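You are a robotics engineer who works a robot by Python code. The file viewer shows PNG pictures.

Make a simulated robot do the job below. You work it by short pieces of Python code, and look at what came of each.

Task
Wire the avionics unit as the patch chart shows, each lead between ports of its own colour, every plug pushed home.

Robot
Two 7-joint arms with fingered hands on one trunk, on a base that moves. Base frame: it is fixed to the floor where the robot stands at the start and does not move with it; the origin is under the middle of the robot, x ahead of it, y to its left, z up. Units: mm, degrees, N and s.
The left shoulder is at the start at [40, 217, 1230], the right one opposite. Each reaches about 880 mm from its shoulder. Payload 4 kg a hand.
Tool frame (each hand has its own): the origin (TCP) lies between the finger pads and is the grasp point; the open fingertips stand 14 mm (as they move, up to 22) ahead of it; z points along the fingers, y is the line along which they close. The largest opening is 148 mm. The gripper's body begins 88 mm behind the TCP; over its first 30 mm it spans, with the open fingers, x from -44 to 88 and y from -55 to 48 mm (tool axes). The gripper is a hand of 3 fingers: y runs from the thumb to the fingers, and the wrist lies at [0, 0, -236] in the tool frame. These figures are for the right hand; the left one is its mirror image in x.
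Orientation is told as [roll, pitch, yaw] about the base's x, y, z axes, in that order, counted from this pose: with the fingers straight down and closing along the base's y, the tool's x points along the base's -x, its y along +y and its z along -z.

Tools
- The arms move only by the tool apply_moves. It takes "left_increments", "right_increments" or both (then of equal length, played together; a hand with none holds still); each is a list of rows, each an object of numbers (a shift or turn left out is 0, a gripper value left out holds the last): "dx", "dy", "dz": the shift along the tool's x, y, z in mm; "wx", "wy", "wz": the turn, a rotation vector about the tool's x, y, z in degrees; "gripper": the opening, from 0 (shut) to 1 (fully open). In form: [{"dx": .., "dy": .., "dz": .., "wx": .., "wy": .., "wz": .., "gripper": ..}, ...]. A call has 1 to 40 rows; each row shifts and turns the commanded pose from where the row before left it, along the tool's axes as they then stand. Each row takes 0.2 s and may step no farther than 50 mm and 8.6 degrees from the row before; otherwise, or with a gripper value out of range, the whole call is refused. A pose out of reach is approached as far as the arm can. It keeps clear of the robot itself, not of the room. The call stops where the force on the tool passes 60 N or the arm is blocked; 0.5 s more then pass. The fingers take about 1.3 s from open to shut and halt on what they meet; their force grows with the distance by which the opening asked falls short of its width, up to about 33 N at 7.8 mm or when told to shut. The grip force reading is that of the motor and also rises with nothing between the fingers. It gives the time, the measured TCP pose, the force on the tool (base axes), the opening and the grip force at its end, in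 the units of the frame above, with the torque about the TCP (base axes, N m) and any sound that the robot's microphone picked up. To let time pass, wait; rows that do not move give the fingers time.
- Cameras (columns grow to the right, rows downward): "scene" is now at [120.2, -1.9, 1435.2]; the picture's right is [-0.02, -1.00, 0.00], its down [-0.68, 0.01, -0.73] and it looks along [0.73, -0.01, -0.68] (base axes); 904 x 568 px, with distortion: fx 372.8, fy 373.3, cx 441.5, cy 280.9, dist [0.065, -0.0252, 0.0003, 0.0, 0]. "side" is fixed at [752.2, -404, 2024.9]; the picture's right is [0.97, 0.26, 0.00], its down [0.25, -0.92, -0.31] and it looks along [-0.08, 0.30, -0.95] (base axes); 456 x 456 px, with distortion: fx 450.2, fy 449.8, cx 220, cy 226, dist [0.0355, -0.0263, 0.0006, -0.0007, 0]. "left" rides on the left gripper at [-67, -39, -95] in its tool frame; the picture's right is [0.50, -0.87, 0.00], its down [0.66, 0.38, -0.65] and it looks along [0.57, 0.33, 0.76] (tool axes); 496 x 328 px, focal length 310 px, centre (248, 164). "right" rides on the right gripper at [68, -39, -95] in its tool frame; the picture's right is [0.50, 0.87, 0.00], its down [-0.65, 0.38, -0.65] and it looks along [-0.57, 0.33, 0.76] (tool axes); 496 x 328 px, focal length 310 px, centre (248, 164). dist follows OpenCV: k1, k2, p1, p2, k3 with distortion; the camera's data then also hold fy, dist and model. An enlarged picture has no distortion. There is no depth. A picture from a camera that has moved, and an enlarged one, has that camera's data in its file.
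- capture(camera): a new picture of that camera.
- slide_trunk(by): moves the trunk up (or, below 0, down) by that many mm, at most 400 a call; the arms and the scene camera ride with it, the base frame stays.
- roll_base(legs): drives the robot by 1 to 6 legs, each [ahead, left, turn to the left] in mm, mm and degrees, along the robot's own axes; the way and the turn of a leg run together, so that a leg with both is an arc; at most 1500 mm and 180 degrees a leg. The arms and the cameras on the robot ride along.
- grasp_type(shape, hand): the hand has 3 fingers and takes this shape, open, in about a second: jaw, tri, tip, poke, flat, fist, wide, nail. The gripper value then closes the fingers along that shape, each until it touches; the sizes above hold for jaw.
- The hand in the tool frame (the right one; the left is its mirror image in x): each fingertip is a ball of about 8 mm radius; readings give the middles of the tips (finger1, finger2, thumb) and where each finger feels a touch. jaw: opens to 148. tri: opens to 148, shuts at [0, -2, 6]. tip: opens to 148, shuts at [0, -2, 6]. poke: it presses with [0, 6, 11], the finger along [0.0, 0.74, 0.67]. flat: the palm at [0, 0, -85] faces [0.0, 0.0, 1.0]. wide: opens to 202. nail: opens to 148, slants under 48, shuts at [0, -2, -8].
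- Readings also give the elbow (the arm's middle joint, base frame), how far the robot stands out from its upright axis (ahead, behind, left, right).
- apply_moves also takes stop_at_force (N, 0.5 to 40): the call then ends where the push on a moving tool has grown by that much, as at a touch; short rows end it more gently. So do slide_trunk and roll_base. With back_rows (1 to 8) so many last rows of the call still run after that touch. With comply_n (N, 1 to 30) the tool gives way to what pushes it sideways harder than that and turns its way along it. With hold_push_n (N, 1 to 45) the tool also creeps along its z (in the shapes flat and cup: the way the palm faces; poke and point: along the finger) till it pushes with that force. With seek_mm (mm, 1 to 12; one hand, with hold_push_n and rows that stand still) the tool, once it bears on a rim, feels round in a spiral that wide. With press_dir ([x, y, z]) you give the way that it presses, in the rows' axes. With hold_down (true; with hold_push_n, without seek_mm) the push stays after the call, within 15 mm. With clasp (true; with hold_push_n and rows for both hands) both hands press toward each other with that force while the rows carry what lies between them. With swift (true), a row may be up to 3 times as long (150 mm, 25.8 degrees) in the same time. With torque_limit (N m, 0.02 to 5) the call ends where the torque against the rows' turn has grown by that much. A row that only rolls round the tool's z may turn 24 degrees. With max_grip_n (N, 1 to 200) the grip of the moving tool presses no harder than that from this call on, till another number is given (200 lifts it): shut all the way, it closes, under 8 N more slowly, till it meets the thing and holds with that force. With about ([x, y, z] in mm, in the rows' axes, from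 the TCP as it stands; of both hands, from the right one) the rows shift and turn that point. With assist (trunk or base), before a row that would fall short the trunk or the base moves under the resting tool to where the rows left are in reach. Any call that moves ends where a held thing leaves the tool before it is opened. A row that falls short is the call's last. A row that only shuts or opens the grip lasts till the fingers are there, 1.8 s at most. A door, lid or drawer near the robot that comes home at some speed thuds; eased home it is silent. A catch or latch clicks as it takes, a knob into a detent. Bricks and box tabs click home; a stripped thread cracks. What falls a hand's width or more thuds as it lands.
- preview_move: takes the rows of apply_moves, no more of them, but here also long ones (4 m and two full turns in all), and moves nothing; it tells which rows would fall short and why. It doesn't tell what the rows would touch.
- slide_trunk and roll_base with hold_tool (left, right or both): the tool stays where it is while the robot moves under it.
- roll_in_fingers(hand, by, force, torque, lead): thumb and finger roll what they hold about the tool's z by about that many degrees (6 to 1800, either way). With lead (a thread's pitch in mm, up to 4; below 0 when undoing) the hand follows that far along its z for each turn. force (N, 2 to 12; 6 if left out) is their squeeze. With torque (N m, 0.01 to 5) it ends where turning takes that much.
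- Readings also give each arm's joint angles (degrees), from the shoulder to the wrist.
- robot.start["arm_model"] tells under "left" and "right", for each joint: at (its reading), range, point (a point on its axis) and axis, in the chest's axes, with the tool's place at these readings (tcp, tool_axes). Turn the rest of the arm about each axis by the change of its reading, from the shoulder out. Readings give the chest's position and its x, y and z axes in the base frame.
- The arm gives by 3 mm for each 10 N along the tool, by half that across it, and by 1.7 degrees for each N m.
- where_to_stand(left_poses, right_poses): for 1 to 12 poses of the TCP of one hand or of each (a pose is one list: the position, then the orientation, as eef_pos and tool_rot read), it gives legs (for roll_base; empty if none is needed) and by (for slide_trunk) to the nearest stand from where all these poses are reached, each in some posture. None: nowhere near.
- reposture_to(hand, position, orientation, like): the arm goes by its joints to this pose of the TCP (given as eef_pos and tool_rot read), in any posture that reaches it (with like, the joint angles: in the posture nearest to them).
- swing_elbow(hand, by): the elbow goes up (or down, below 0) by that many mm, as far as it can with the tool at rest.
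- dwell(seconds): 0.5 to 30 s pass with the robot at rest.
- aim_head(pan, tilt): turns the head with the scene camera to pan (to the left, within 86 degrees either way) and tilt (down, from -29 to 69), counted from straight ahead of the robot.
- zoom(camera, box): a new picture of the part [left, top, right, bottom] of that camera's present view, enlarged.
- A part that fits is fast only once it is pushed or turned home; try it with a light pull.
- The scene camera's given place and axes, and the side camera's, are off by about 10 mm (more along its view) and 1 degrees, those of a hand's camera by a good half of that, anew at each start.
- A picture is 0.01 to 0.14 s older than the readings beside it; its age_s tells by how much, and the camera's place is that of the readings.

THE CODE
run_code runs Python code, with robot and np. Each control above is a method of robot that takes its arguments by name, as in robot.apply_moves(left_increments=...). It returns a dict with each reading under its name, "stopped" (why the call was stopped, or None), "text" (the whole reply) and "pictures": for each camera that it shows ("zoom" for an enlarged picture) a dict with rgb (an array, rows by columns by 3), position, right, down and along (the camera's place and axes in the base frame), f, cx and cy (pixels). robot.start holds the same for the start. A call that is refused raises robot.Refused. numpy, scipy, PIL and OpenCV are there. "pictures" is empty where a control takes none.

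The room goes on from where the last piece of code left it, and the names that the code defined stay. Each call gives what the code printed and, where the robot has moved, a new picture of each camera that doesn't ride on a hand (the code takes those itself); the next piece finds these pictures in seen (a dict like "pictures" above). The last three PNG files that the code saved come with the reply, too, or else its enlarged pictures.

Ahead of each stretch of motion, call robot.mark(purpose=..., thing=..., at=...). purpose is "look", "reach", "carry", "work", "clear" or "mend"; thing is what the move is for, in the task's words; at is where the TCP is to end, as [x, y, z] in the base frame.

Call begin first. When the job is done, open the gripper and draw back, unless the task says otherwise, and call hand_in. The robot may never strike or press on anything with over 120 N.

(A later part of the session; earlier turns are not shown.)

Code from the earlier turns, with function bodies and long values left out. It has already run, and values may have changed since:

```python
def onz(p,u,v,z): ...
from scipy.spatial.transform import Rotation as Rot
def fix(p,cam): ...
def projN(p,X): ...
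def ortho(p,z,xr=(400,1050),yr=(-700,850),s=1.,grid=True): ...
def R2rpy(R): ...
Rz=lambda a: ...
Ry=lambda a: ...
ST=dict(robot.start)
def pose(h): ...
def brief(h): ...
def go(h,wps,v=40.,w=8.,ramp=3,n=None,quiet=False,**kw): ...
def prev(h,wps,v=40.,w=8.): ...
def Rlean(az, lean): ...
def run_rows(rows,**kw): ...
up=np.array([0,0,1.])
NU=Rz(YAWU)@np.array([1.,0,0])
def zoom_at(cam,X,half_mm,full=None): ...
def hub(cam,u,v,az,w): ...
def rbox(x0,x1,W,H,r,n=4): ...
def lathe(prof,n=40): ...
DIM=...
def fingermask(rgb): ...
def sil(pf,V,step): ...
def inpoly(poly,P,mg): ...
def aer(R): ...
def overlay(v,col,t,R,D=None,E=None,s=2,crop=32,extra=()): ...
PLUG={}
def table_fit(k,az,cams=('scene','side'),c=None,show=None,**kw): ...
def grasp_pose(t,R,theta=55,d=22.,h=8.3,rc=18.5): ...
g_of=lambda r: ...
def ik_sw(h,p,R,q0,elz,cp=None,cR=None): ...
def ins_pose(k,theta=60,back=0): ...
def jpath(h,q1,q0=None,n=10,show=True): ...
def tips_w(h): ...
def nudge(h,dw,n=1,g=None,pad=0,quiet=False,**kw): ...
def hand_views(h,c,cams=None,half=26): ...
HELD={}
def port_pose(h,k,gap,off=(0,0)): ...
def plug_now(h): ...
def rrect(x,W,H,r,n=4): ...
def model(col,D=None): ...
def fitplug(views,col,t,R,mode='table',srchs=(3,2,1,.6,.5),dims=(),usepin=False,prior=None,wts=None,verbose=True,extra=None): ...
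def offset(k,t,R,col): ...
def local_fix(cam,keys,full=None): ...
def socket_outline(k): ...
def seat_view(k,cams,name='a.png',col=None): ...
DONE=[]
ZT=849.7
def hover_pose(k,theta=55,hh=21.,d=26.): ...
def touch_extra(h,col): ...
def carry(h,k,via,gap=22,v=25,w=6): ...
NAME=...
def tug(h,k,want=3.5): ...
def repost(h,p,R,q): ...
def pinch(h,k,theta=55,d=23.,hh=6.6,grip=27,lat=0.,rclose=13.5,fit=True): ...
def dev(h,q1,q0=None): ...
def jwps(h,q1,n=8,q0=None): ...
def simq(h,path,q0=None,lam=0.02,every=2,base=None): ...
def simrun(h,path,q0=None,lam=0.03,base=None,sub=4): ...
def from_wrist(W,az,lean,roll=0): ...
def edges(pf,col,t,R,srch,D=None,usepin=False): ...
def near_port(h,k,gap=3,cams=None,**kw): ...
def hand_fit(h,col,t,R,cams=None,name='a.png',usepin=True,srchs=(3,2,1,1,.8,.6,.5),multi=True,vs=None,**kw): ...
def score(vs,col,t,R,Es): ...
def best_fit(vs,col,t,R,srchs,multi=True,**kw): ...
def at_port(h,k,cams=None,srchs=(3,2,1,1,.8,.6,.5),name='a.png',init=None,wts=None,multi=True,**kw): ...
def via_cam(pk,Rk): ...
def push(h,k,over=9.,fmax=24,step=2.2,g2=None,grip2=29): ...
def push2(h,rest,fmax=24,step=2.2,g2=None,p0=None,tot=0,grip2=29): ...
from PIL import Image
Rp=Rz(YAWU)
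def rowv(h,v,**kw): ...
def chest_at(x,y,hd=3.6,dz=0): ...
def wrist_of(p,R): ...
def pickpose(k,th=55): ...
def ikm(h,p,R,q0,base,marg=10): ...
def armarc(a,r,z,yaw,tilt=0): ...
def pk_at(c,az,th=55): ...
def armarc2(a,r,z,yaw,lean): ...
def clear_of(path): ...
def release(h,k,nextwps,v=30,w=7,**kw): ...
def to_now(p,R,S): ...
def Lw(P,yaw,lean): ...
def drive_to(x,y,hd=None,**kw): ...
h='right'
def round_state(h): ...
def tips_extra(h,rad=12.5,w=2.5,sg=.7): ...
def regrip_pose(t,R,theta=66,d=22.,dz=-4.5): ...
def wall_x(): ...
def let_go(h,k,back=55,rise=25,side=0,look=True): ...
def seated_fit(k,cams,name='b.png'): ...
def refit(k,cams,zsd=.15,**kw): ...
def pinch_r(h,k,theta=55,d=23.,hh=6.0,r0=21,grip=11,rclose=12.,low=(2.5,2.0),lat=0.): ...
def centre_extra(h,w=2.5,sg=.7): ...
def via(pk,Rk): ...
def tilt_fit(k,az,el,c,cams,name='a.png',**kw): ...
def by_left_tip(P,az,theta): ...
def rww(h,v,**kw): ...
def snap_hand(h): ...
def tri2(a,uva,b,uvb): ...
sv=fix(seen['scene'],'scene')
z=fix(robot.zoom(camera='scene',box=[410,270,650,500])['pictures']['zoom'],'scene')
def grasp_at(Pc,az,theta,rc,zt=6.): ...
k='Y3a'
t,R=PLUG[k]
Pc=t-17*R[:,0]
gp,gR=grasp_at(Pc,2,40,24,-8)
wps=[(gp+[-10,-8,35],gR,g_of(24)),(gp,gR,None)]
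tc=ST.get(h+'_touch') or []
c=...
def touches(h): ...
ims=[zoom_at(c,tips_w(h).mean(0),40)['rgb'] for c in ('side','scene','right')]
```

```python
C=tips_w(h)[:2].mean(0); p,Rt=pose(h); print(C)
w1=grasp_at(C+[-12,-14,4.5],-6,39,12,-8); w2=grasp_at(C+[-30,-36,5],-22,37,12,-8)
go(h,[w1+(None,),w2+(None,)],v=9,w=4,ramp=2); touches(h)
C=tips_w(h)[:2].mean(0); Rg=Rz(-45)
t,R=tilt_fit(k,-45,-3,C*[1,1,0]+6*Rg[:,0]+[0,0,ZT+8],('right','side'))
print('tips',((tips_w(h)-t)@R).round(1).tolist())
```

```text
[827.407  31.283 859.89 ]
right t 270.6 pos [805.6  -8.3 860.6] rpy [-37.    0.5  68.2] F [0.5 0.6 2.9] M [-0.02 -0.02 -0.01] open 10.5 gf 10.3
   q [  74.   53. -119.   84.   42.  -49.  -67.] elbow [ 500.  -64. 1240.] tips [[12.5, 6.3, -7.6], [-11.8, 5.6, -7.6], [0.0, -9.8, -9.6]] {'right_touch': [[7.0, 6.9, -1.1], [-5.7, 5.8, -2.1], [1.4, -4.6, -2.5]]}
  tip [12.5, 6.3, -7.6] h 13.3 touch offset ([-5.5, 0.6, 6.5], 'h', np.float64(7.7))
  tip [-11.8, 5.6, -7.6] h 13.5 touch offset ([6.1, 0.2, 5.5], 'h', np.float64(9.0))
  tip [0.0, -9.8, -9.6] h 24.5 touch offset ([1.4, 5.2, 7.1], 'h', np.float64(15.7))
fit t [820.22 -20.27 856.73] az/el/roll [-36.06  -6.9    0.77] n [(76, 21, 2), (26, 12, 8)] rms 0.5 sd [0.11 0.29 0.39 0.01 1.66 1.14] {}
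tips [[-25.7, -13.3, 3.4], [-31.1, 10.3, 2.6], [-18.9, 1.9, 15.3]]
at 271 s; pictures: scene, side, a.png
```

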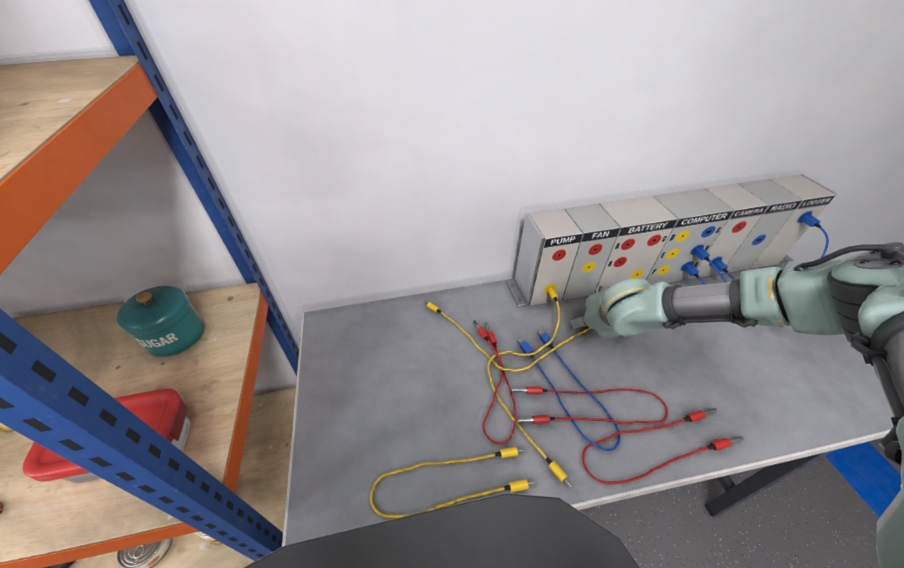

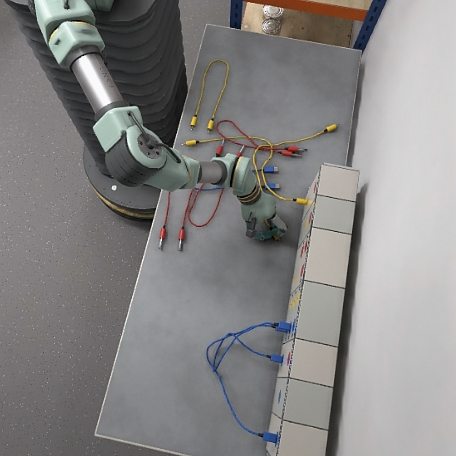

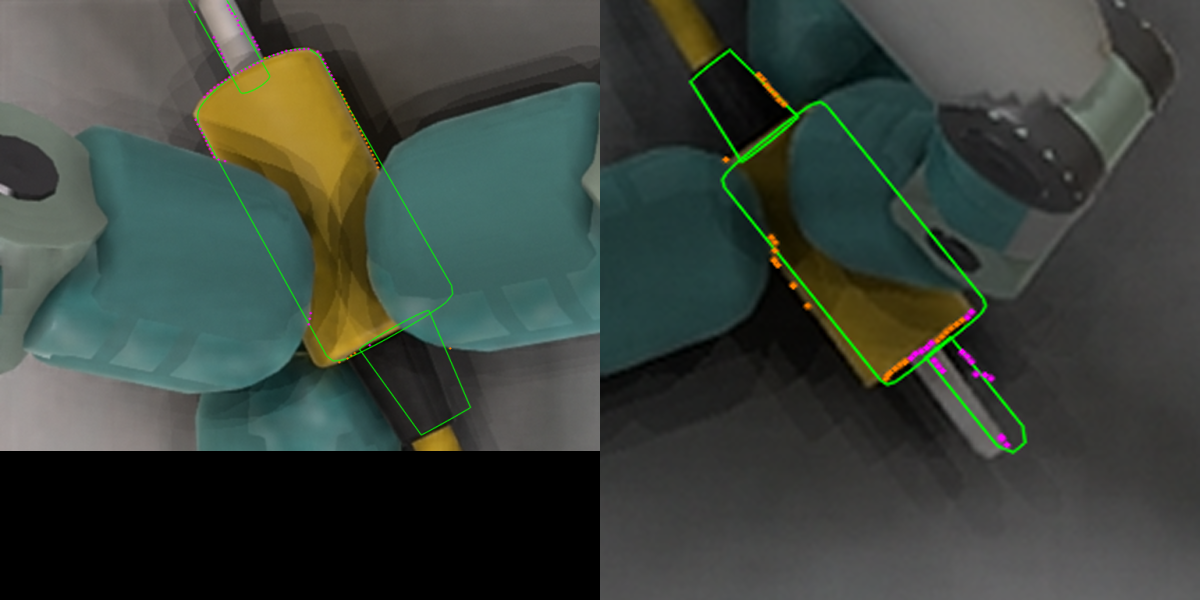

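```python
azp=aer(R)[0]-1.5; Pc=t-29.5*Rz(azp)[:,0]; Pc[:2]+=-0.8*Rz(azp)[:2,1]; Pc[2]=ZT+12
res=run_rows({h:[dict(gripper=g_of(20))]})
gp,gR=grasp_at(Pc,azp,33,20,-8)
go(h,[(gp,gR,None)],v=6,w=4,ramp=2,quiet=True)
t,R=tilt_fit(k,azp,0,t-14*R[:,0],('right',)); print('tips',((tips_w(h)-t)@R).round(1).tolist()); touches(h); brief(h)
```

```text
fit t [814.63 -21.99 856.92] az/el/roll [-52.45  -1.53  -0.2 ] n [(144, 59, 7)] rms 0.44 sd [0.07 0.1  0.15 0.01 0.62 0.43] {}
tips [[-22.0, -19.0, 2.7], [-30.6, 14.3, 3.1], [-3.1, 3.7, 20.8]]
right t 273.5 pos [806.8 -10.  859.7] rpy [-32.8  -0.5  52.5] F [0.  0.  0.2] M [ 0.03 -0.01  0.  ] open 23.6 gf 0.0
   q [  75.   49. -117.   80.   57.  -59.  -59.] elbow [ 517.  -47. 1240.] tips [[17.4, 10.2, -7.4], [-17.0, 9.8, -7.4], [0.3, -19.9, -8.7]] {}
at 274 s; pictures: scene, side, a.png
```

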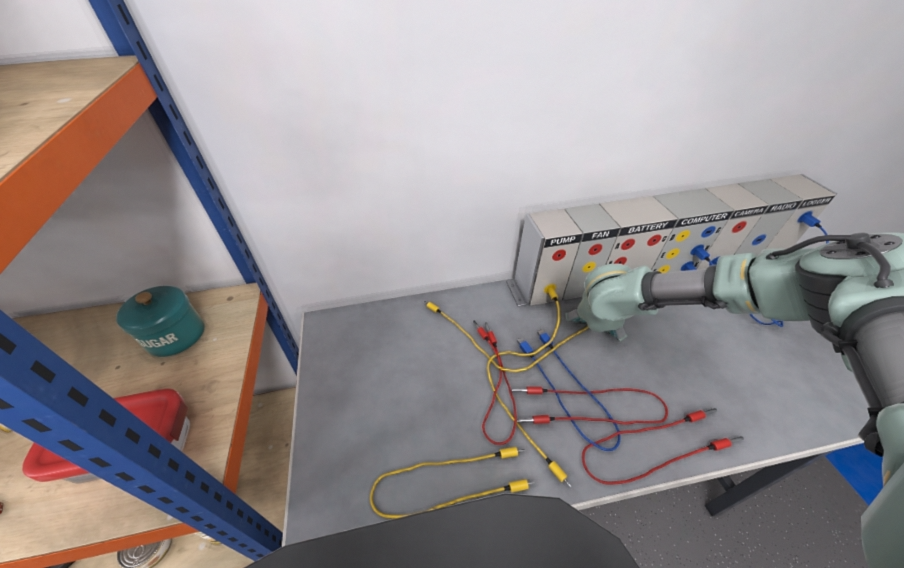

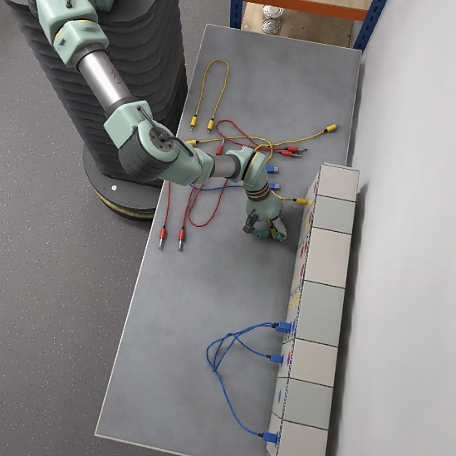

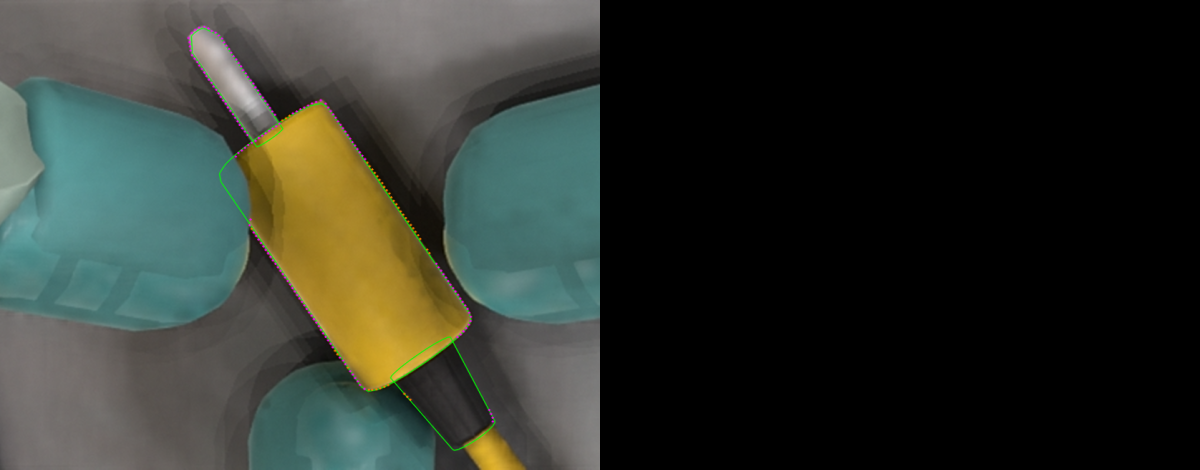

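```python
azp=aer(R)[0]+2; Pc=t-29.*Rz(aer(R)[0])[:,0]; Pc[2]=ZT+11
gp,gR=grasp_at(Pc,azp,33,20,-8)
go(h,[(gp,gR,None),(gp-[0,0,4.5],gR,None)],v=4,w=4,ramp=2); touches(h)
print('tips',((tips_w(h)-t)@R).round(1).tolist())
res=run_rows({h:[rww(h,[0,0,-1.],gripper=g_of(16.5)),rww(h,[0,0,-1.],gripper=g_of(10)),dict(dx=0.),dict(dx=0.)]},max_grip_n=16); brief(h); touches(h)
out=hand_fit(h,'y',t,R@Ry(4),cams=(h,),srchs=(4,3,2,1,1,.8,.6,.5),extra=centre_extra(h))
def touch_in_plug(h,t,R):
    p,Rt=pose(h); print('touch in plug frame',[None if c is None else ((p+Rt@np.array(c)-t)@R).round(1).tolist() for c in ST.get(h+'_touch') or []])
touch_in_plug(h,*out)
```

```text
right t 275.1 pos [805.4  -8.7 857.8] rpy [-33.2   0.   39.6] F [-0.1  0.6  3.2] M [0.01 0.06 0.  ] open 23.6 gf 0.2
   q [  74.   44. -116.   76.   65.  -68.  -48.] elbow [ 535.  -23. 1228.] tips [[17.5, 8.9, -8.5], [-16.7, 9.6, -8.3], [0.3, -19.9, -8.7]] {'right_touch': [[34.6, 24.1, -7.2], [-36.9, 25.6, -7.1], None]}
  tip [17.5, 8.9, -8.5] h 10.3 touch offset ([17.1, 15.2, 1.3], 'h', np.float64(0.9))
  tip [-16.7, 9.6, -8.3] h 9.8 touch offset ([-20.2, 16.0, 1.2], 'h', np.float64(0.0))
  tip [0.3, -19.9, -8.7] h 26.3 touch offset None
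tips [[-27.7, -17.1, 2.3], [-29.4, 17.0, 1.8], [-4.8, 0.8, 18.9]]
right t 276.5 pos [805.   -7.9 855.4] rpy [-33.3   0.1  39.6] F [-1.3  1.1  6.5] M [-0.01 -0.01 -0.02] open 16.9 gf 16.3
   q [  74.   44. -116.   76.   65.  -68.  -48.] elbow [ 536.  -22. 1228.] tips [[13.0, 6.1, -10.3], [-13.3, 6.1, -9.6], [0.1, -10.2, -14.1]] {'right_touch': [[6.2, 7.0, -3.1], [-5.6, 7.1, -2.7], [0.6, -4.1, -6.5]]}
  tip [13.0, 6.1, -10.3] h 11.0 touch offset ([-6.8, 0.9, 7.2], 'h', np.float64(4.5))
  tip [-13.3, 6.1, -9.6] h 10.4 touch offset ([7.7, 1.0, 6.9], 'h', np.float64(4.0))
  tip [0.1, -10.2, -14.1] h 23.1 touch offset ([0.5, 6.1, 7.6], 'h', np.float64(13.4))
fit t [813.91 -23.56 858.77] az/el/roll [-56.8   4.9  -0.1] n [(66, 44, 2)] scores [83, 83, 83, 84, 83]
tips in plug frame [[-27.0, -13.0, 4.2], [-29.5, 13.2, 3.8], [-15.9, 1.1, 15.4]] theta 28.2
touch in plug frame [[-25.1, -5.9, -2.5], [-26.3, 5.9, -2.8], [-17.6, 0.5, 5.8]]
at 277 s; pictures: scene, side, a.png
```

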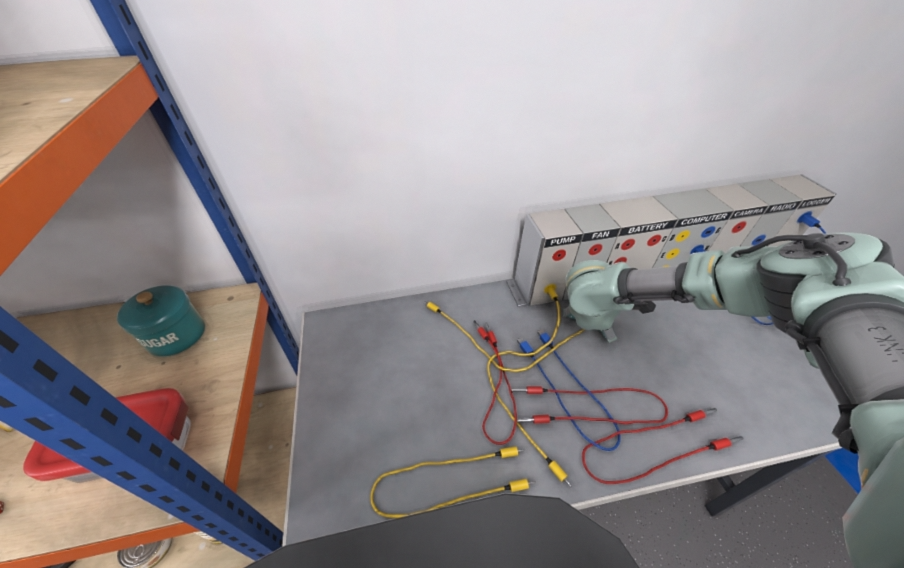

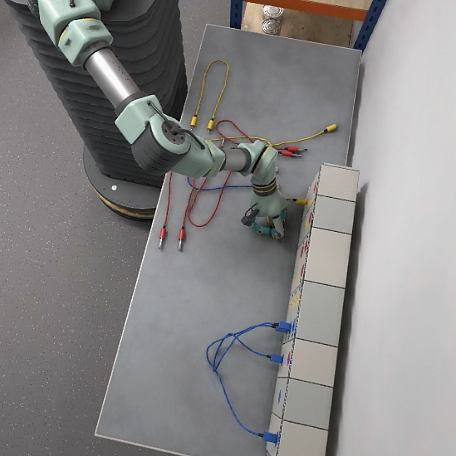

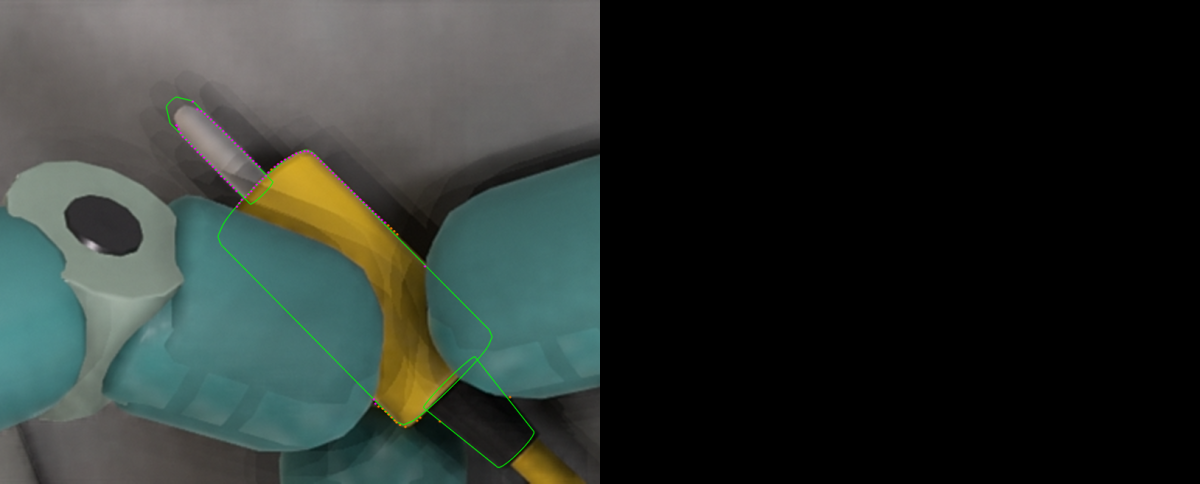

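```python
C=tips_w(h)[:2].mean(0)
w1=grasp_at(C+[-1,0,12],-38,35,12,-10); w2=grasp_at(C+[-2,2,22],3,42,12,-10)
go(h,[w1+(None,),w2+(None,)],v=9,w=5,ramp=2); touches(h)
t,R=plug_now(h)
out=hand_fit(h,'y',t,R@Ry(8),cams=(h,'side'),srchs=(5,4,3,2,1,1,.8,.6,.5)); touch_in_plug(h,*out)
```

```text
right t 279.5 pos [807.3   0.4 876.5] rpy [-41.7  -0.1  92.6] F [ 0.  -0.7  0.2] M [-0.01 -0.02 -0.01] open 9.6 gf 16.4
   q [  74.   59. -120.   85.   21.  -25.  -82.] elbow [ 467.  -94. 1251.] tips [[7.5, 5.6, -10.3], [-10.5, 7.1, -7.7], [0.5, -12.9, -7.5]] {'right_touch': [[4.7, 3.2, -3.4], [-7.8, 1.8, -2.5], [-1.8, -7.6, -0.9]]}
  tip [7.5, 5.6, -10.3] h 30.8 touch offset ([-2.8, -2.4, 6.9], 'h', np.float64(27.2))
  tip [-10.5, 7.1, -7.7] h 27.8 touch offset ([2.7, -5.3, 5.2], 'h', np.float64(27.5))
  tip [0.5, -12.9, -7.5] h 41.0 touch offset ([-2.3, 5.3, 6.6], 'h', np.float64(32.5))
fit t [824.95  -0.97 861.28] az/el/roll [-14.3 -34.1  -1.7] n [(83, 21, 36), (60, 18, 7)] scores [139, 137, 136, 137, 140]
tips in plug frame [[-32.1, -13.5, 1.0], [-34.3, 4.1, -3.5], [-27.1, -2.7, 17.1]] theta 71.0
touch in plug frame [[-25.7, -8.9, 1.2], [-27.6, 3.5, 0.6], [-22.6, -0.1, 10.0]]
at 279 s; pictures: scene, side, a.png
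```

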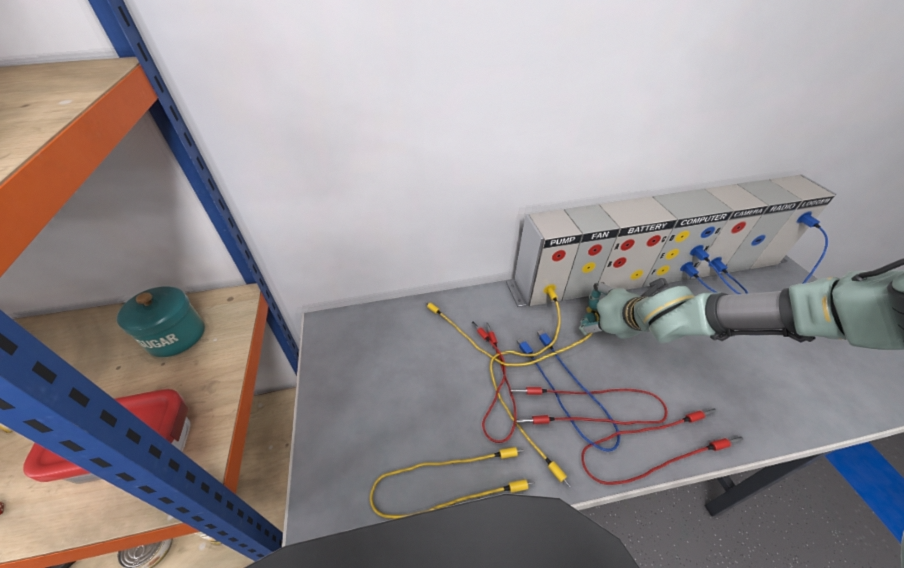

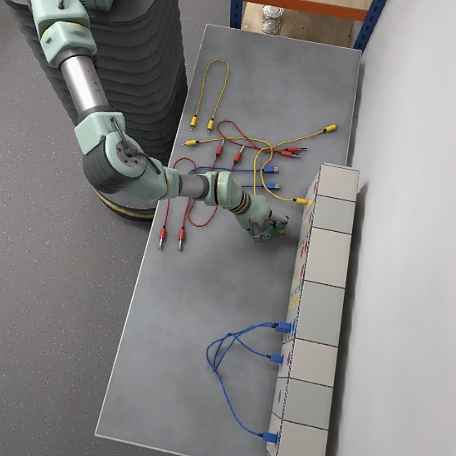

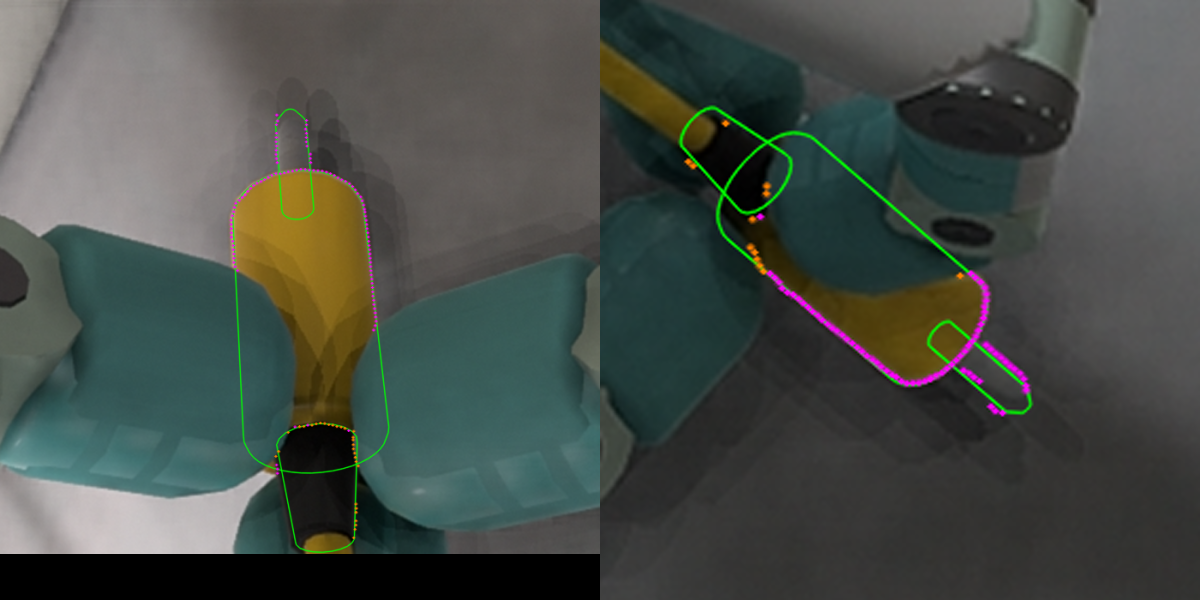

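```python
C=tips_w(h)[:2].mean(0)
w2=grasp_at(C+[-2,0,10],8,72,12,-9)
print(prev(h,[w2+(None,)],9,4)[:80])
go(h,[w2+(None,)],v=9,w=4,ramp=2); touches(h)
t,R=plug_now(h)
out=hand_fit(h,'y',t,R,cams=(h,'side'),srchs=(5,4,3,2,1,1,.8,.6,.5)); touch_in_plug(h,*out)
```

```text
11 rows: every row is in reach
right fingertips at the last pose, as now bent (base frame): [[794.0, -6.0, 889.0], [793.0, 13.0, 888.0], [801.0, 3.0, 907.0]]
every row is in reach
right fingertips at the last pose, as now bent (base frame
right t 281.8 pos [804.2   3.1 893. ] rpy [-72.    0.3  98.2] F [ 0.6  0.9 -0.8] M [-0.02  0.01 -0.02] open 9.7 gf 16.1
   q [ 26.  59. -65.  80. -66. -27. -30.] elbow [ 374.  -95. 1140.] tips [[7.5, 5.6, -10.3], [-10.5, 7.1, -7.7], [0.5, -12.9, -7.5]] {'right_touch': [[4.8, 3.4, -3.3], [-8.2, 2.4, -2.3], [-1.6, -8.0, -1.0]]}
  tip [7.5, 5.6, -10.3] h 41.2 touch offset ([-2.7, -2.2, 7.0], 'h', np.float64(41.1))
  tip [-10.5, 7.1, -7.7] h 38.9 touch offset ([2.3, -4.7, 5.4], 'h', np.float64(41.7))
  tip [0.5, -12.9, -7.5] h 57.9 touch offset ([-2.1, 4.9, 6.5], 'h', np.float64(51.2))
fit t [828.96   4.18 891.01] az/el/roll [-2.  -8.5  6.9] n [(80, 24, 43), (51, 28, 7)] scores [154, 154, 155, 154, 152]
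tips in plug frame [[-34.3, -11.9, -3.8], [-35.2, 5.7, -8.5], [-29.9, -1.4, 12.6]] theta 76.3
touch in plug frame [[-27.7, -7.9, -3.4], [-28.8, 5.1, -4.6], [-24.7, 0.7, 6.3]]
at 282 s; pictures: scene, side, a.png
```

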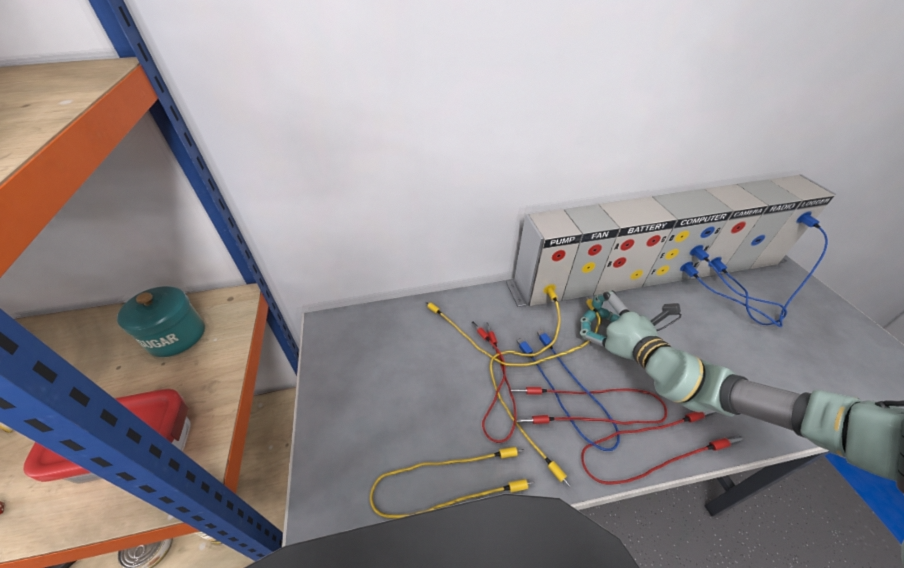

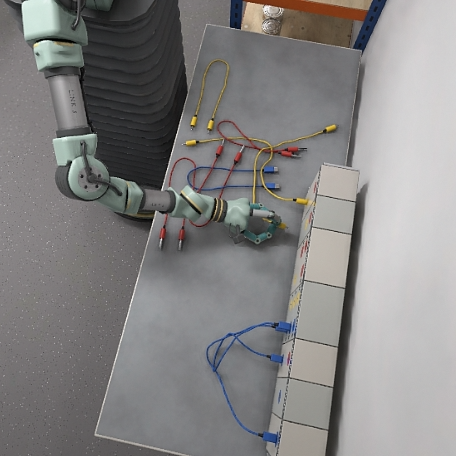

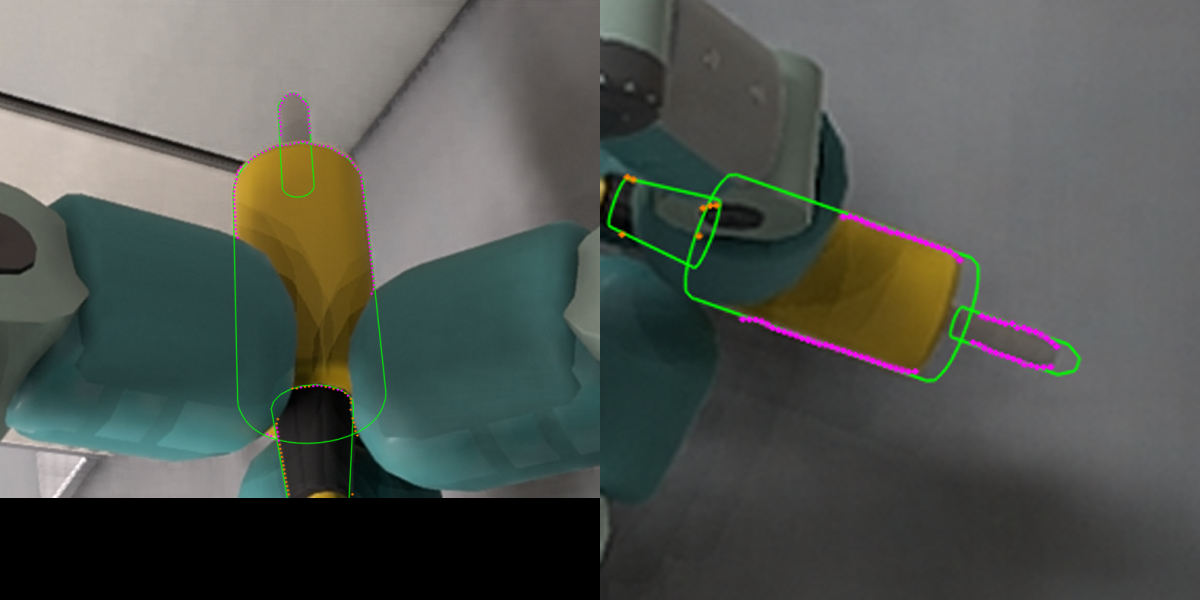

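```python
k='FANy'; pk,Rk=port_pose(h,k,7); p,R=pose(h); print(pk,R2rpy(Rk))
wps=[(pk-10*NU-18*up,Rot.from_rotvec(.8*Rot.from_matrix(Rk@R.T).as_rotvec()).as_matrix()@R,None),(pk,Rk,None)]
tx=prev(h,wps,14,3)
if 'every row' in tx:
    go(h,wps,v=14,w=3); touches(h)
    out=at_port(h,k,multi=True,srchs=(4,3,2,1,1,.8,.6,.5))
```

```text
[827.744  -2.026 948.711] [-80.666   0.    103.668]
8 rows: every row is in reach
right fingertips at the last pose, as now bent (base frame): [[819.0, -12.0, 943.0], [816.0, 7.0, 942.0], [822.0, -3.0, 962.0]]
right t 283.8 pos [827.1  -2.2 948.3] rpy [-80.8  -0.3 103.4] F [-0.2  0.1  0.1] M [ 0.01 -0.05 -0.06] open 9.7 gf 16.3
   q [ 30.  61. -66.  77. -91. -30.  -2.] elbow [ 376. -102. 1154.] tips [[7.5, 5.6, -10.3], [-10.5, 7.1, -7.7], [0.5, -12.9, -7.5]] {'right_touch': [[3.9, 2.6, -3.3], [-8.1, 2.1, -2.2], [-1.4, -8.0, -1.7]]}
  tip [7.5, 5.6, -10.3] h 94.7 touch offset ([-3.6, -3.0, 7.0], 'h', np.float64(96.5))
  tip [-10.5, 7.1, -7.7] h 92.9 touch offset ([2.4, -5.0, 5.5], 'h', np.float64(96.9))
  tip [0.5, -12.9, -7.5] h 112.5 touch offset ([-1.9, 4.9, 5.8], 'h', np.float64(106.8))
right [('FANy', 0.92), ('FANr', 1.0)] [-1.26  0.06 -0.   -0.   -0.03 -0.01]
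side [('FANy', 0.78), ('FANr', 0.56), ('B', 0.82), ('A', 0.78), ('PUMPr', 0.5), ('C', 0.78)] [ 0.    0.02 -0.02 -0.   -0.   -0.  ]
fit t [849.71   0.44 950.64] az/el/roll [3.5 0.1 9.1] n [(68, 24, 38), (79, 34, 4)] scores [189, 188, 188, 188, 190]
tips in plug frame [[-32.3, -11.4, -4.5], [-33.2, 6.2, -9.1], [-27.9, -0.9, 11.9]] theta 76.4
FANy tip (gap,left,up) [ 9.66 -0.86  0.21] yaw/pitch/roll [-0.2  0.1  9.1]
at 284 s; pictures: scene, side, a.png
```

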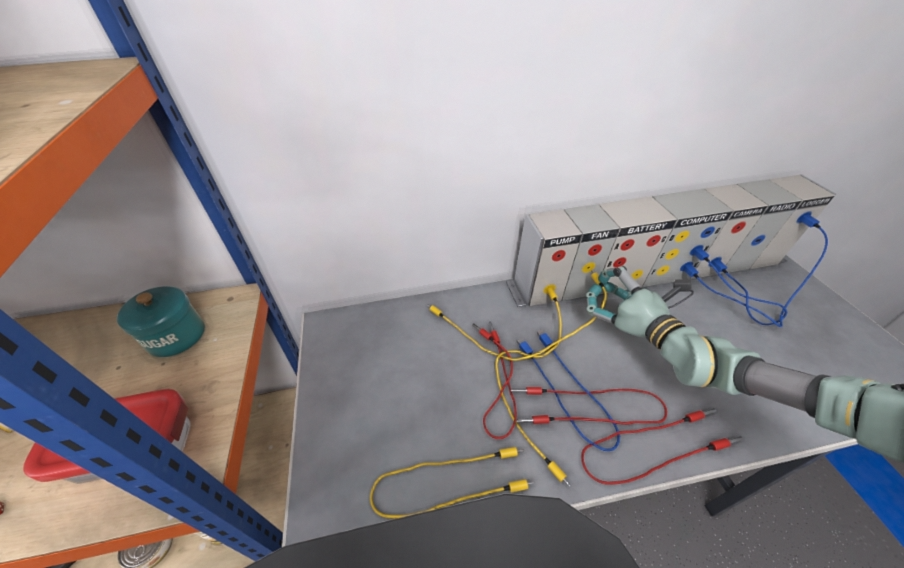

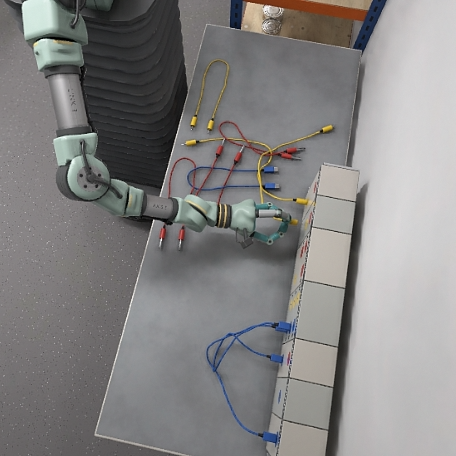

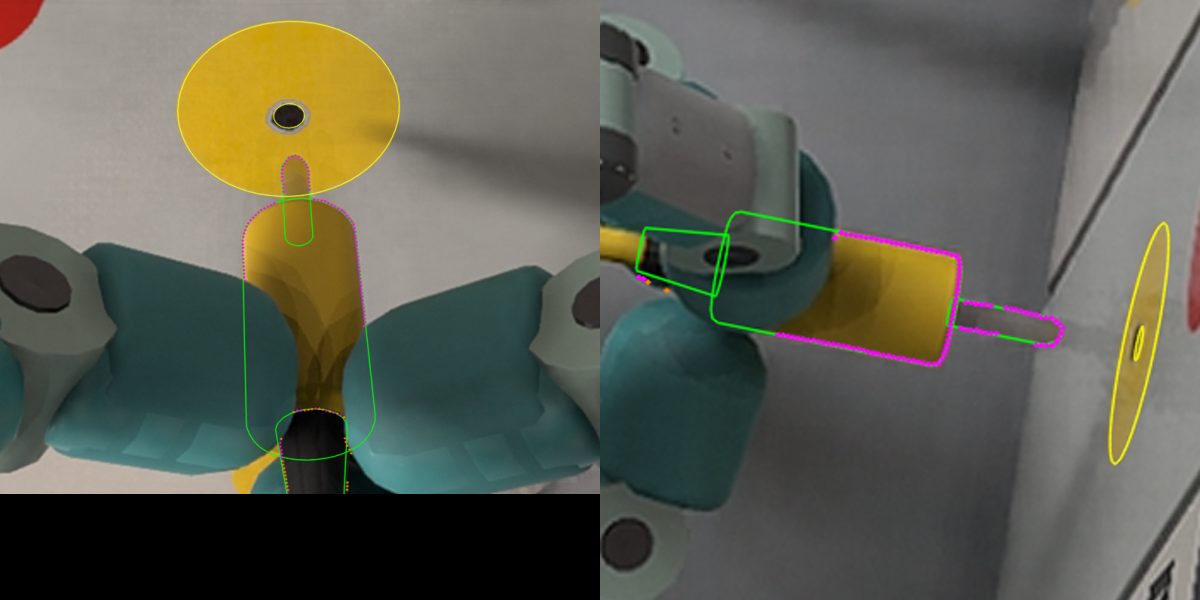

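```python
t,R=plug_now(h); o,a=offset(k,t,R,'y')
nudge(h,Rp@(np.array([-2.5,0,0])-o),n=3,quiet=True)
out=at_port(h,k,multi=False,srchs=(2,1,1,.8,.6,.5))
def enter(h,k,depth,fmax=8):
    col=HELD[h][0]; t,R=plug_now(h); o,a=offset(k,t,R,col); gap=-o[0]; PL=DIM[col]['PL']; p0=pose(h)[0]
    robot.mark(purpose='work',thing='push the plug home in '+NAME[k],at=(p0+(gap+PL)*NU).round().tolist())
    a1=max(gap-1.5,0.); n=int(np.ceil((gap-a1+depth)/3.2))
    rows=[rowv(h,[a1,-o[1],-o[2]])]+[rowv(h,[(gap-a1+depth)/n,0,0]) for _ in range(n)]
    res=run_rows({h:rows},stop_at_force=fmax); adv=Rp.T@(pose(h)[0]-p0); F=Rp.T@np.array(ST[h+'_wrist_force'])
    print('entered: adv',adv.round(1),'of',round(gap+depth,1),'F',F.round(1)); return (not res['stopped']) and adv[0]>gap+1.5
t,R=plug_now(h); o,a=offset(k,t,R,'y')
if np.hypot(o[1],o[2])<2 and abs(a[0])<4 and abs(a[1])<4:
    ok=enter(h,k,7.5); touches(h)
    out=at_port(h,k,multi=False,srchs=(3,2,1,1,.8,.6,.5))
```

```text
FANy tip (gap,left,up) [ 9.66 -0.86  0.21] yaw/pitch/roll [-0.2  0.1  9.1]
right [('FANy', 0.85), ('FANr', 1.0)] [-0.76 -0.63  0.2   0.02 -0.03 -0.  ]
side [('FANy', 0.64), ('FANr', 0.64), ('B', 0.79), ('A', 0.76), ('PUMPr', 0.47), ('C', 0.76)] [ 0.    0.02 -0.02 -0.   -0.    0.  ]
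fit t [856.91   2.37 949.88] az/el/roll [ 3.6 -0.2  9.1] n [(49, 24, 36), (78, 41, 6)] scores [167]
tips in plug frame [[-31.5, -11.4, -5.3], [-32.3, 6.2, -9.9], [-27.1, -0.9, 11.2]] theta 76.7
FANy tip (gap,left,up) [ 2.35  0.65 -0.6 ] yaw/pitch/roll [-0.  -0.2  9.1]
FANy tip (gap,left,up) [ 2.35  0.65 -0.6 ] yaw/pitch/roll [-0.  -0.2  9.1]
FANy tip (gap,left,up) [ 2.35  0.65 -0.6 ] yaw/pitch/roll [-0.  -0.2  9.1]
entered: adv [ 8.6 -0.9  1. ] of 9.8 F [-1.9  0.  -0.5]
  tip [7.5, 5.6, -10.3] h 94.3 touch offset ([-3.6, -3.3, 8.0], 'h', np.float64(96.3))
  tip [-10.5, 7.1, -7.7] h 92.5 touch offset ([1.7, -4.9, 6.0], 'h', np.float64(96.3))
  tip [0.5, -12.9, -7.5] h 112.1 touch offset ([-2.6, 4.7, 5.7], 'h', np.float64(106.6))
right [('FANy', 0.83), ('FANr', 1.0)] [-1.17  0.01  0.69  0.01 -0.02 -0.03]
side [('FANy', 0.6), ('FANr', 0.65), ('B', 0.78), ('A', 0.78), ('PUMPr', 0.47), ('C', 0.76)] [ 0.01  0.01 -0.01 -0.   -0.    0.  ]
fit t [864.9    2.19 950.73] az/el/roll [4.4 0.  9.1] n [(21, 17, 41), (78, 31, 7)] scores [139]
tips in plug frame [[-31.1, -11.2, -5.0], [-31.6, 6.5, -9.6], [-26.5, -0.8, 11.4]] theta 77.0
FANy tip (gap,left,up) [-5.61  0.14  0.29] yaw/pitch/roll [0.8 0.  9.1]
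at 286 s; pictures: scene, side, a.png
```

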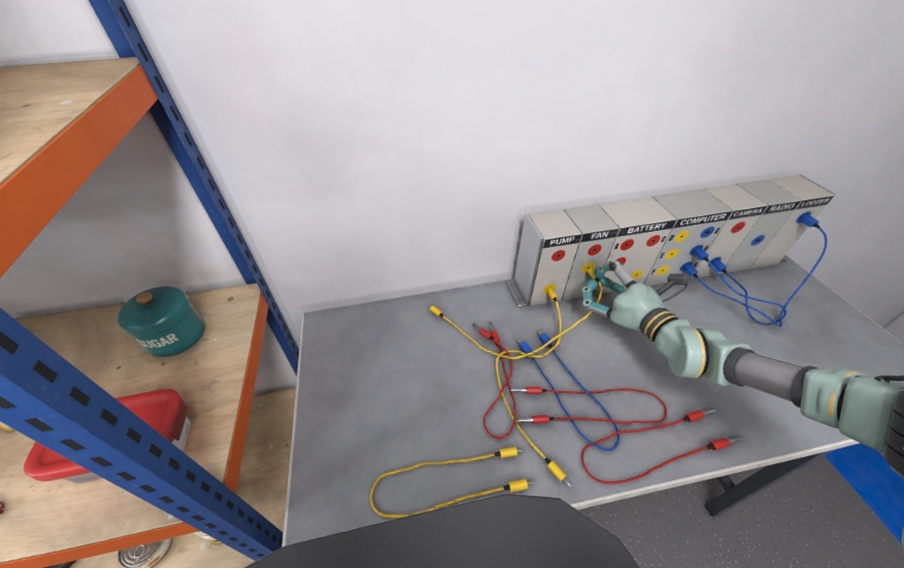

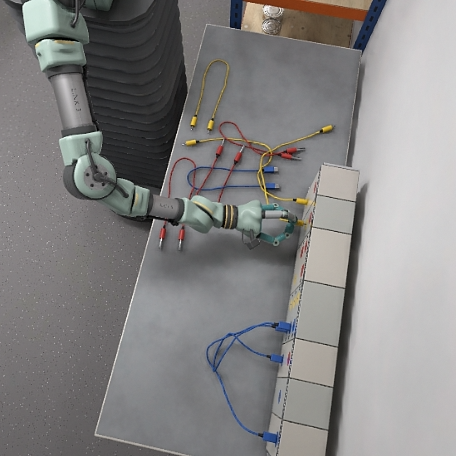

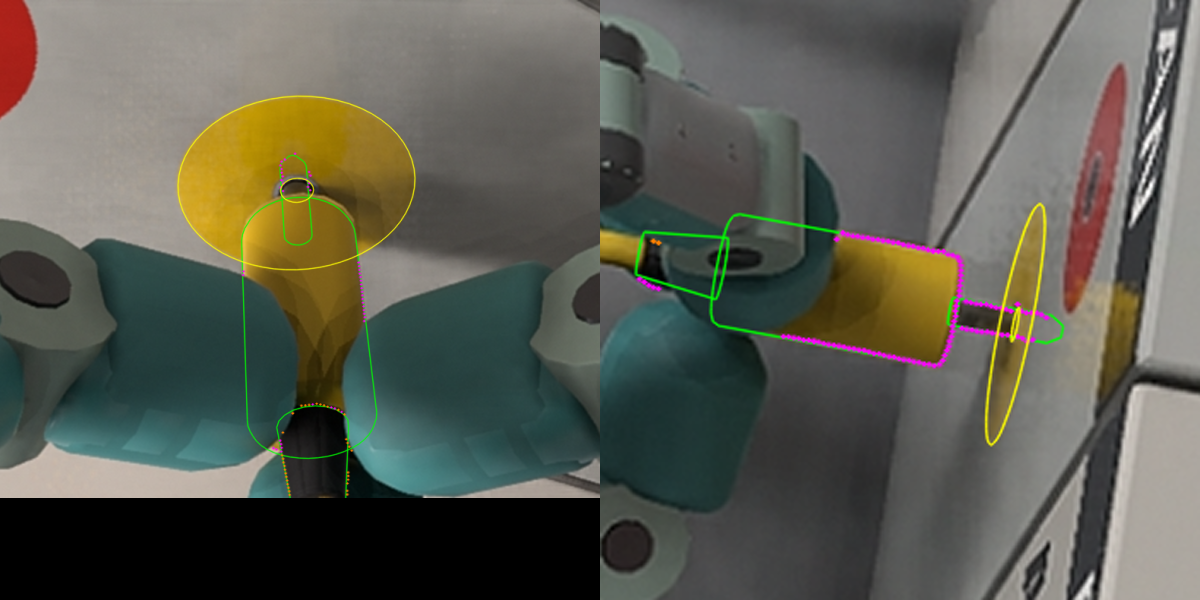

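```python
def home(h,k,rest,over=7.,fmax=20,grip=24,step=3.):
    p0,Rt=pose(h); n=int(np.ceil((rest+over)/step)); rows=[rowv(h,[(rest+over)/n,0,0]) for _ in range(n)]
    ST.pop(h+'_mean force',None)
    res=run_rows({h:rows+[dict(dx=0.)]*2},stop_at_force=fmax,max_grip_n=grip); adv=Rp.T@(pose(h)[0]-p0); F=Rp.T@np.array(ST.get(h+'_mean force',ST[h+'_wrist_force']))
    print('pushed: adv',adv.round(1),'of',round(rest,1),'F',F.round(1),'tips',ST[h+'_fingertips'],'gf',ST[h+'_finger_force']); return ('snap' in res['text']),rest+over-adv[0]
def tug2(h,k,slack,pull=2.6):
    p0=pose(h)[0]; robot.mark(purpose='work',thing='light pull on the plug in '+NAME[k],at=(p0-1*NU).round().tolist())
    nudge(h,-(slack+pull)*NU,n=4,pad=3,quiet=True); F=Rp.T@np.array(ST[h+'_mean force']); print('pull: moved',(Rp.T@(pose(h)[0]-p0)).round(1),'F',F.round(1)); return F[0]
ok,sl=home(h,k,8.0); print(ok,sl); touches(h)
if ok: tug2(h,k,sl)
ims=seat_view(k,('right','side','scene'))
```

```text
STOP: None ['heard: snap']
pushed: adv [ 8.1 -0.5  0.5] of 8.0 F [-13.6   0.5   1.9] tips [[9.1, 7.4, -10.3], [-11.2, 7.9, -8.1], [0.5, -12.9, -7.5]] gf 22.5
True 6.916541434001788
  tip [9.1, 7.4, -10.3] h 93.1 touch offset ([-5.1, -4.8, 7.7], 'h', np.float64(96.6))
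  tip [-11.2, 7.9, -8.1] h 92.2 touch offset ([3.4, -5.2, 6.3], 'h', np.float64(96.3))
  tip [0.5, -12.9, -7.5] h 112.6 touch offset ([-2.5, 4.6, 6.7], 'h', np.float64(107.0))
pull: moved [-1.3  0.8  1.1] F [ 1.  -1.7  1.9]
at 290 s; pictures: scene, side, a.png
```

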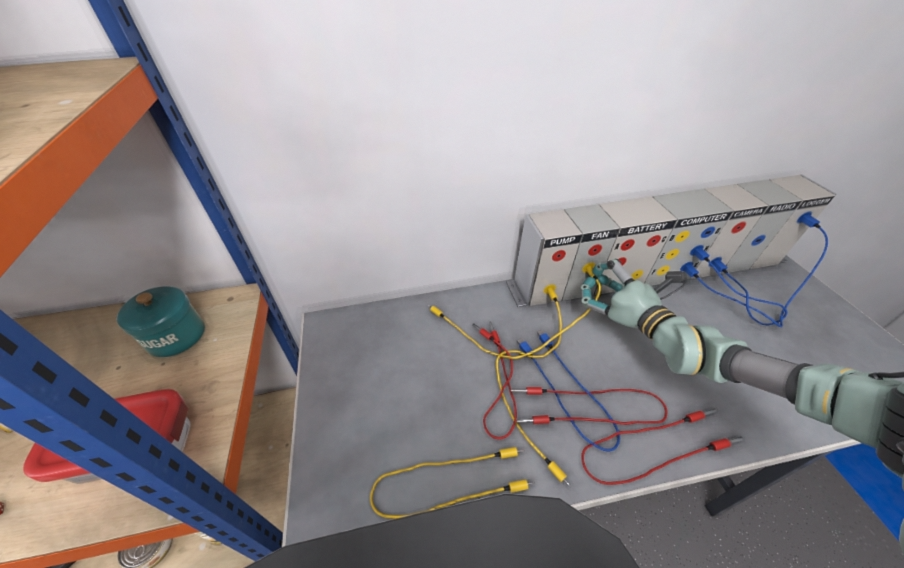

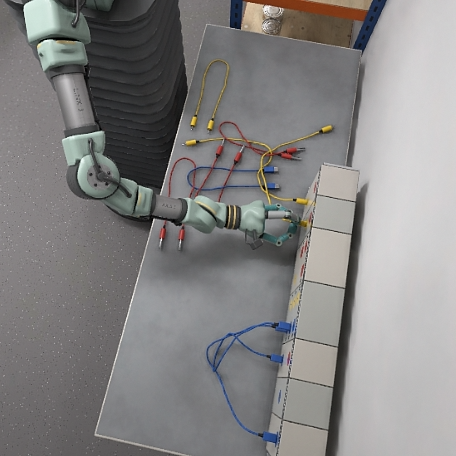

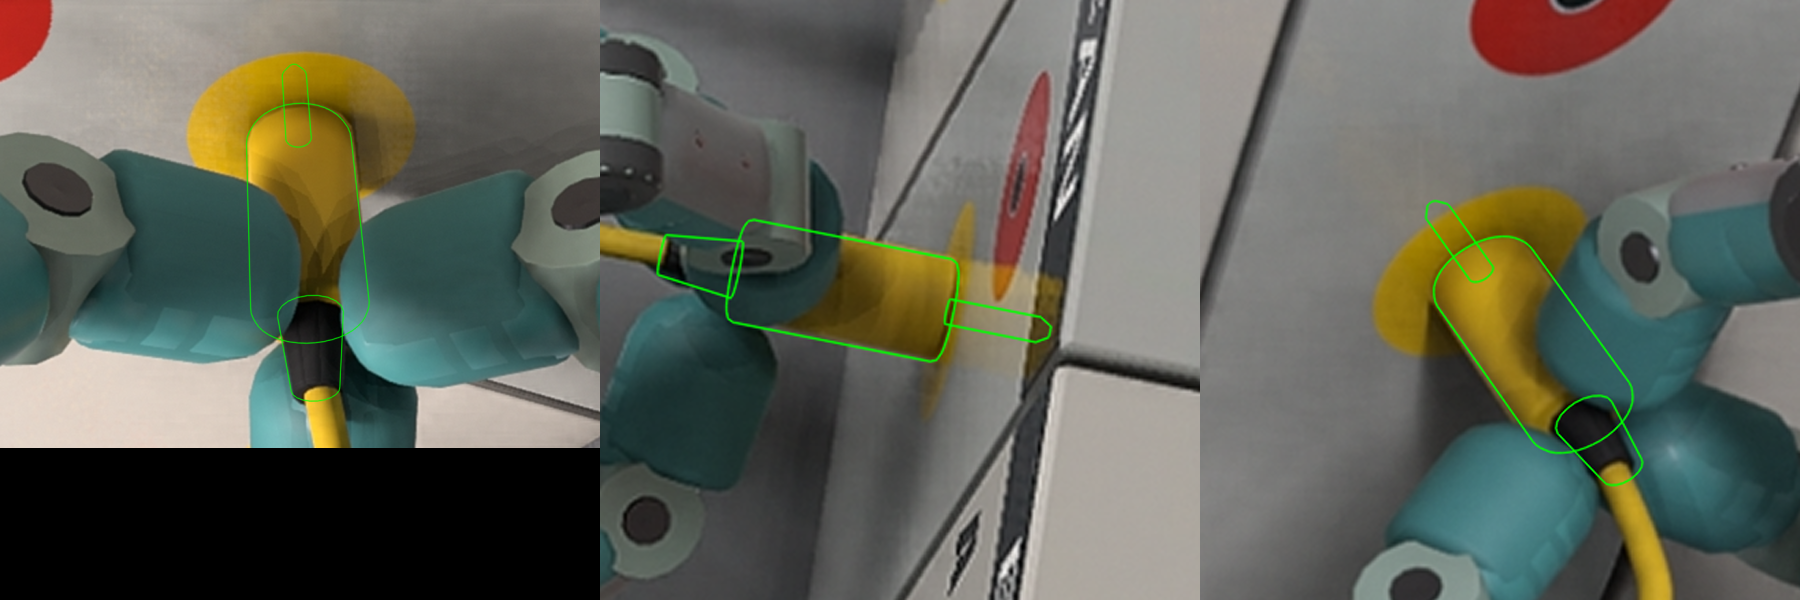

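```python
DONE.append('FANy')
def let_go(h,k,back=50,rise=40,side=0,theta=55,look=True):
    p,R=pose(h); az=np.degrees(np.arctan2(R[1,2],R[0,2]))
    release(h,k,[(p-back*NU+rise*up+side*Rp[:,1],Rlean(az,theta) if theta else R,None)],v=24,w=6)
    if look: seated_fit(k,(h,'side'))
let_go(h,'FANy',back=45,rise=45,side=0,theta=62)
def table_view(name='a.png',xr=(470,940),yr=(-60,400),s=2.2,cam='scene'):
    full=fix(robot.capture(camera=cam)['pictures'][cam],cam); uv=projN(full,np.array([[x,y,ZT] for x in xr for y in yr])); H,W=full['rgb'].shape[:2]
    box=[max(0,uv[:,0].min()),max(0,uv[:,1].min()),min(W,uv[:,0].max()),min(H,uv[:,1].max())]
    z=fix(robot.zoom(camera=cam,box=[int(b) for b in box])['pictures']['zoom'],cam); Image.fromarray(ortho(z,ZT+5,xr,yr,s=s)).save(name)
table_view()
```

```text
right t 292.4 pos [804.5  -3.5 992.9] rpy [-62.2   0.  103.9] F [-0.5 -0.3  0.2] M [0.01 0.05 0.04] open 32.7 gf 0.2
   q [ 58.  74. -91.  96. -21. -15. -67.] elbow [ 380. -140. 1253.] tips [[20.8, 11.5, -7.8], [-20.9, 12.9, -8.1], [0.0, -24.2, -8.8]] {}
FANy front of the body off the face by -0.0
at 292 s; pictures: scene, side, b.png, a.png
```

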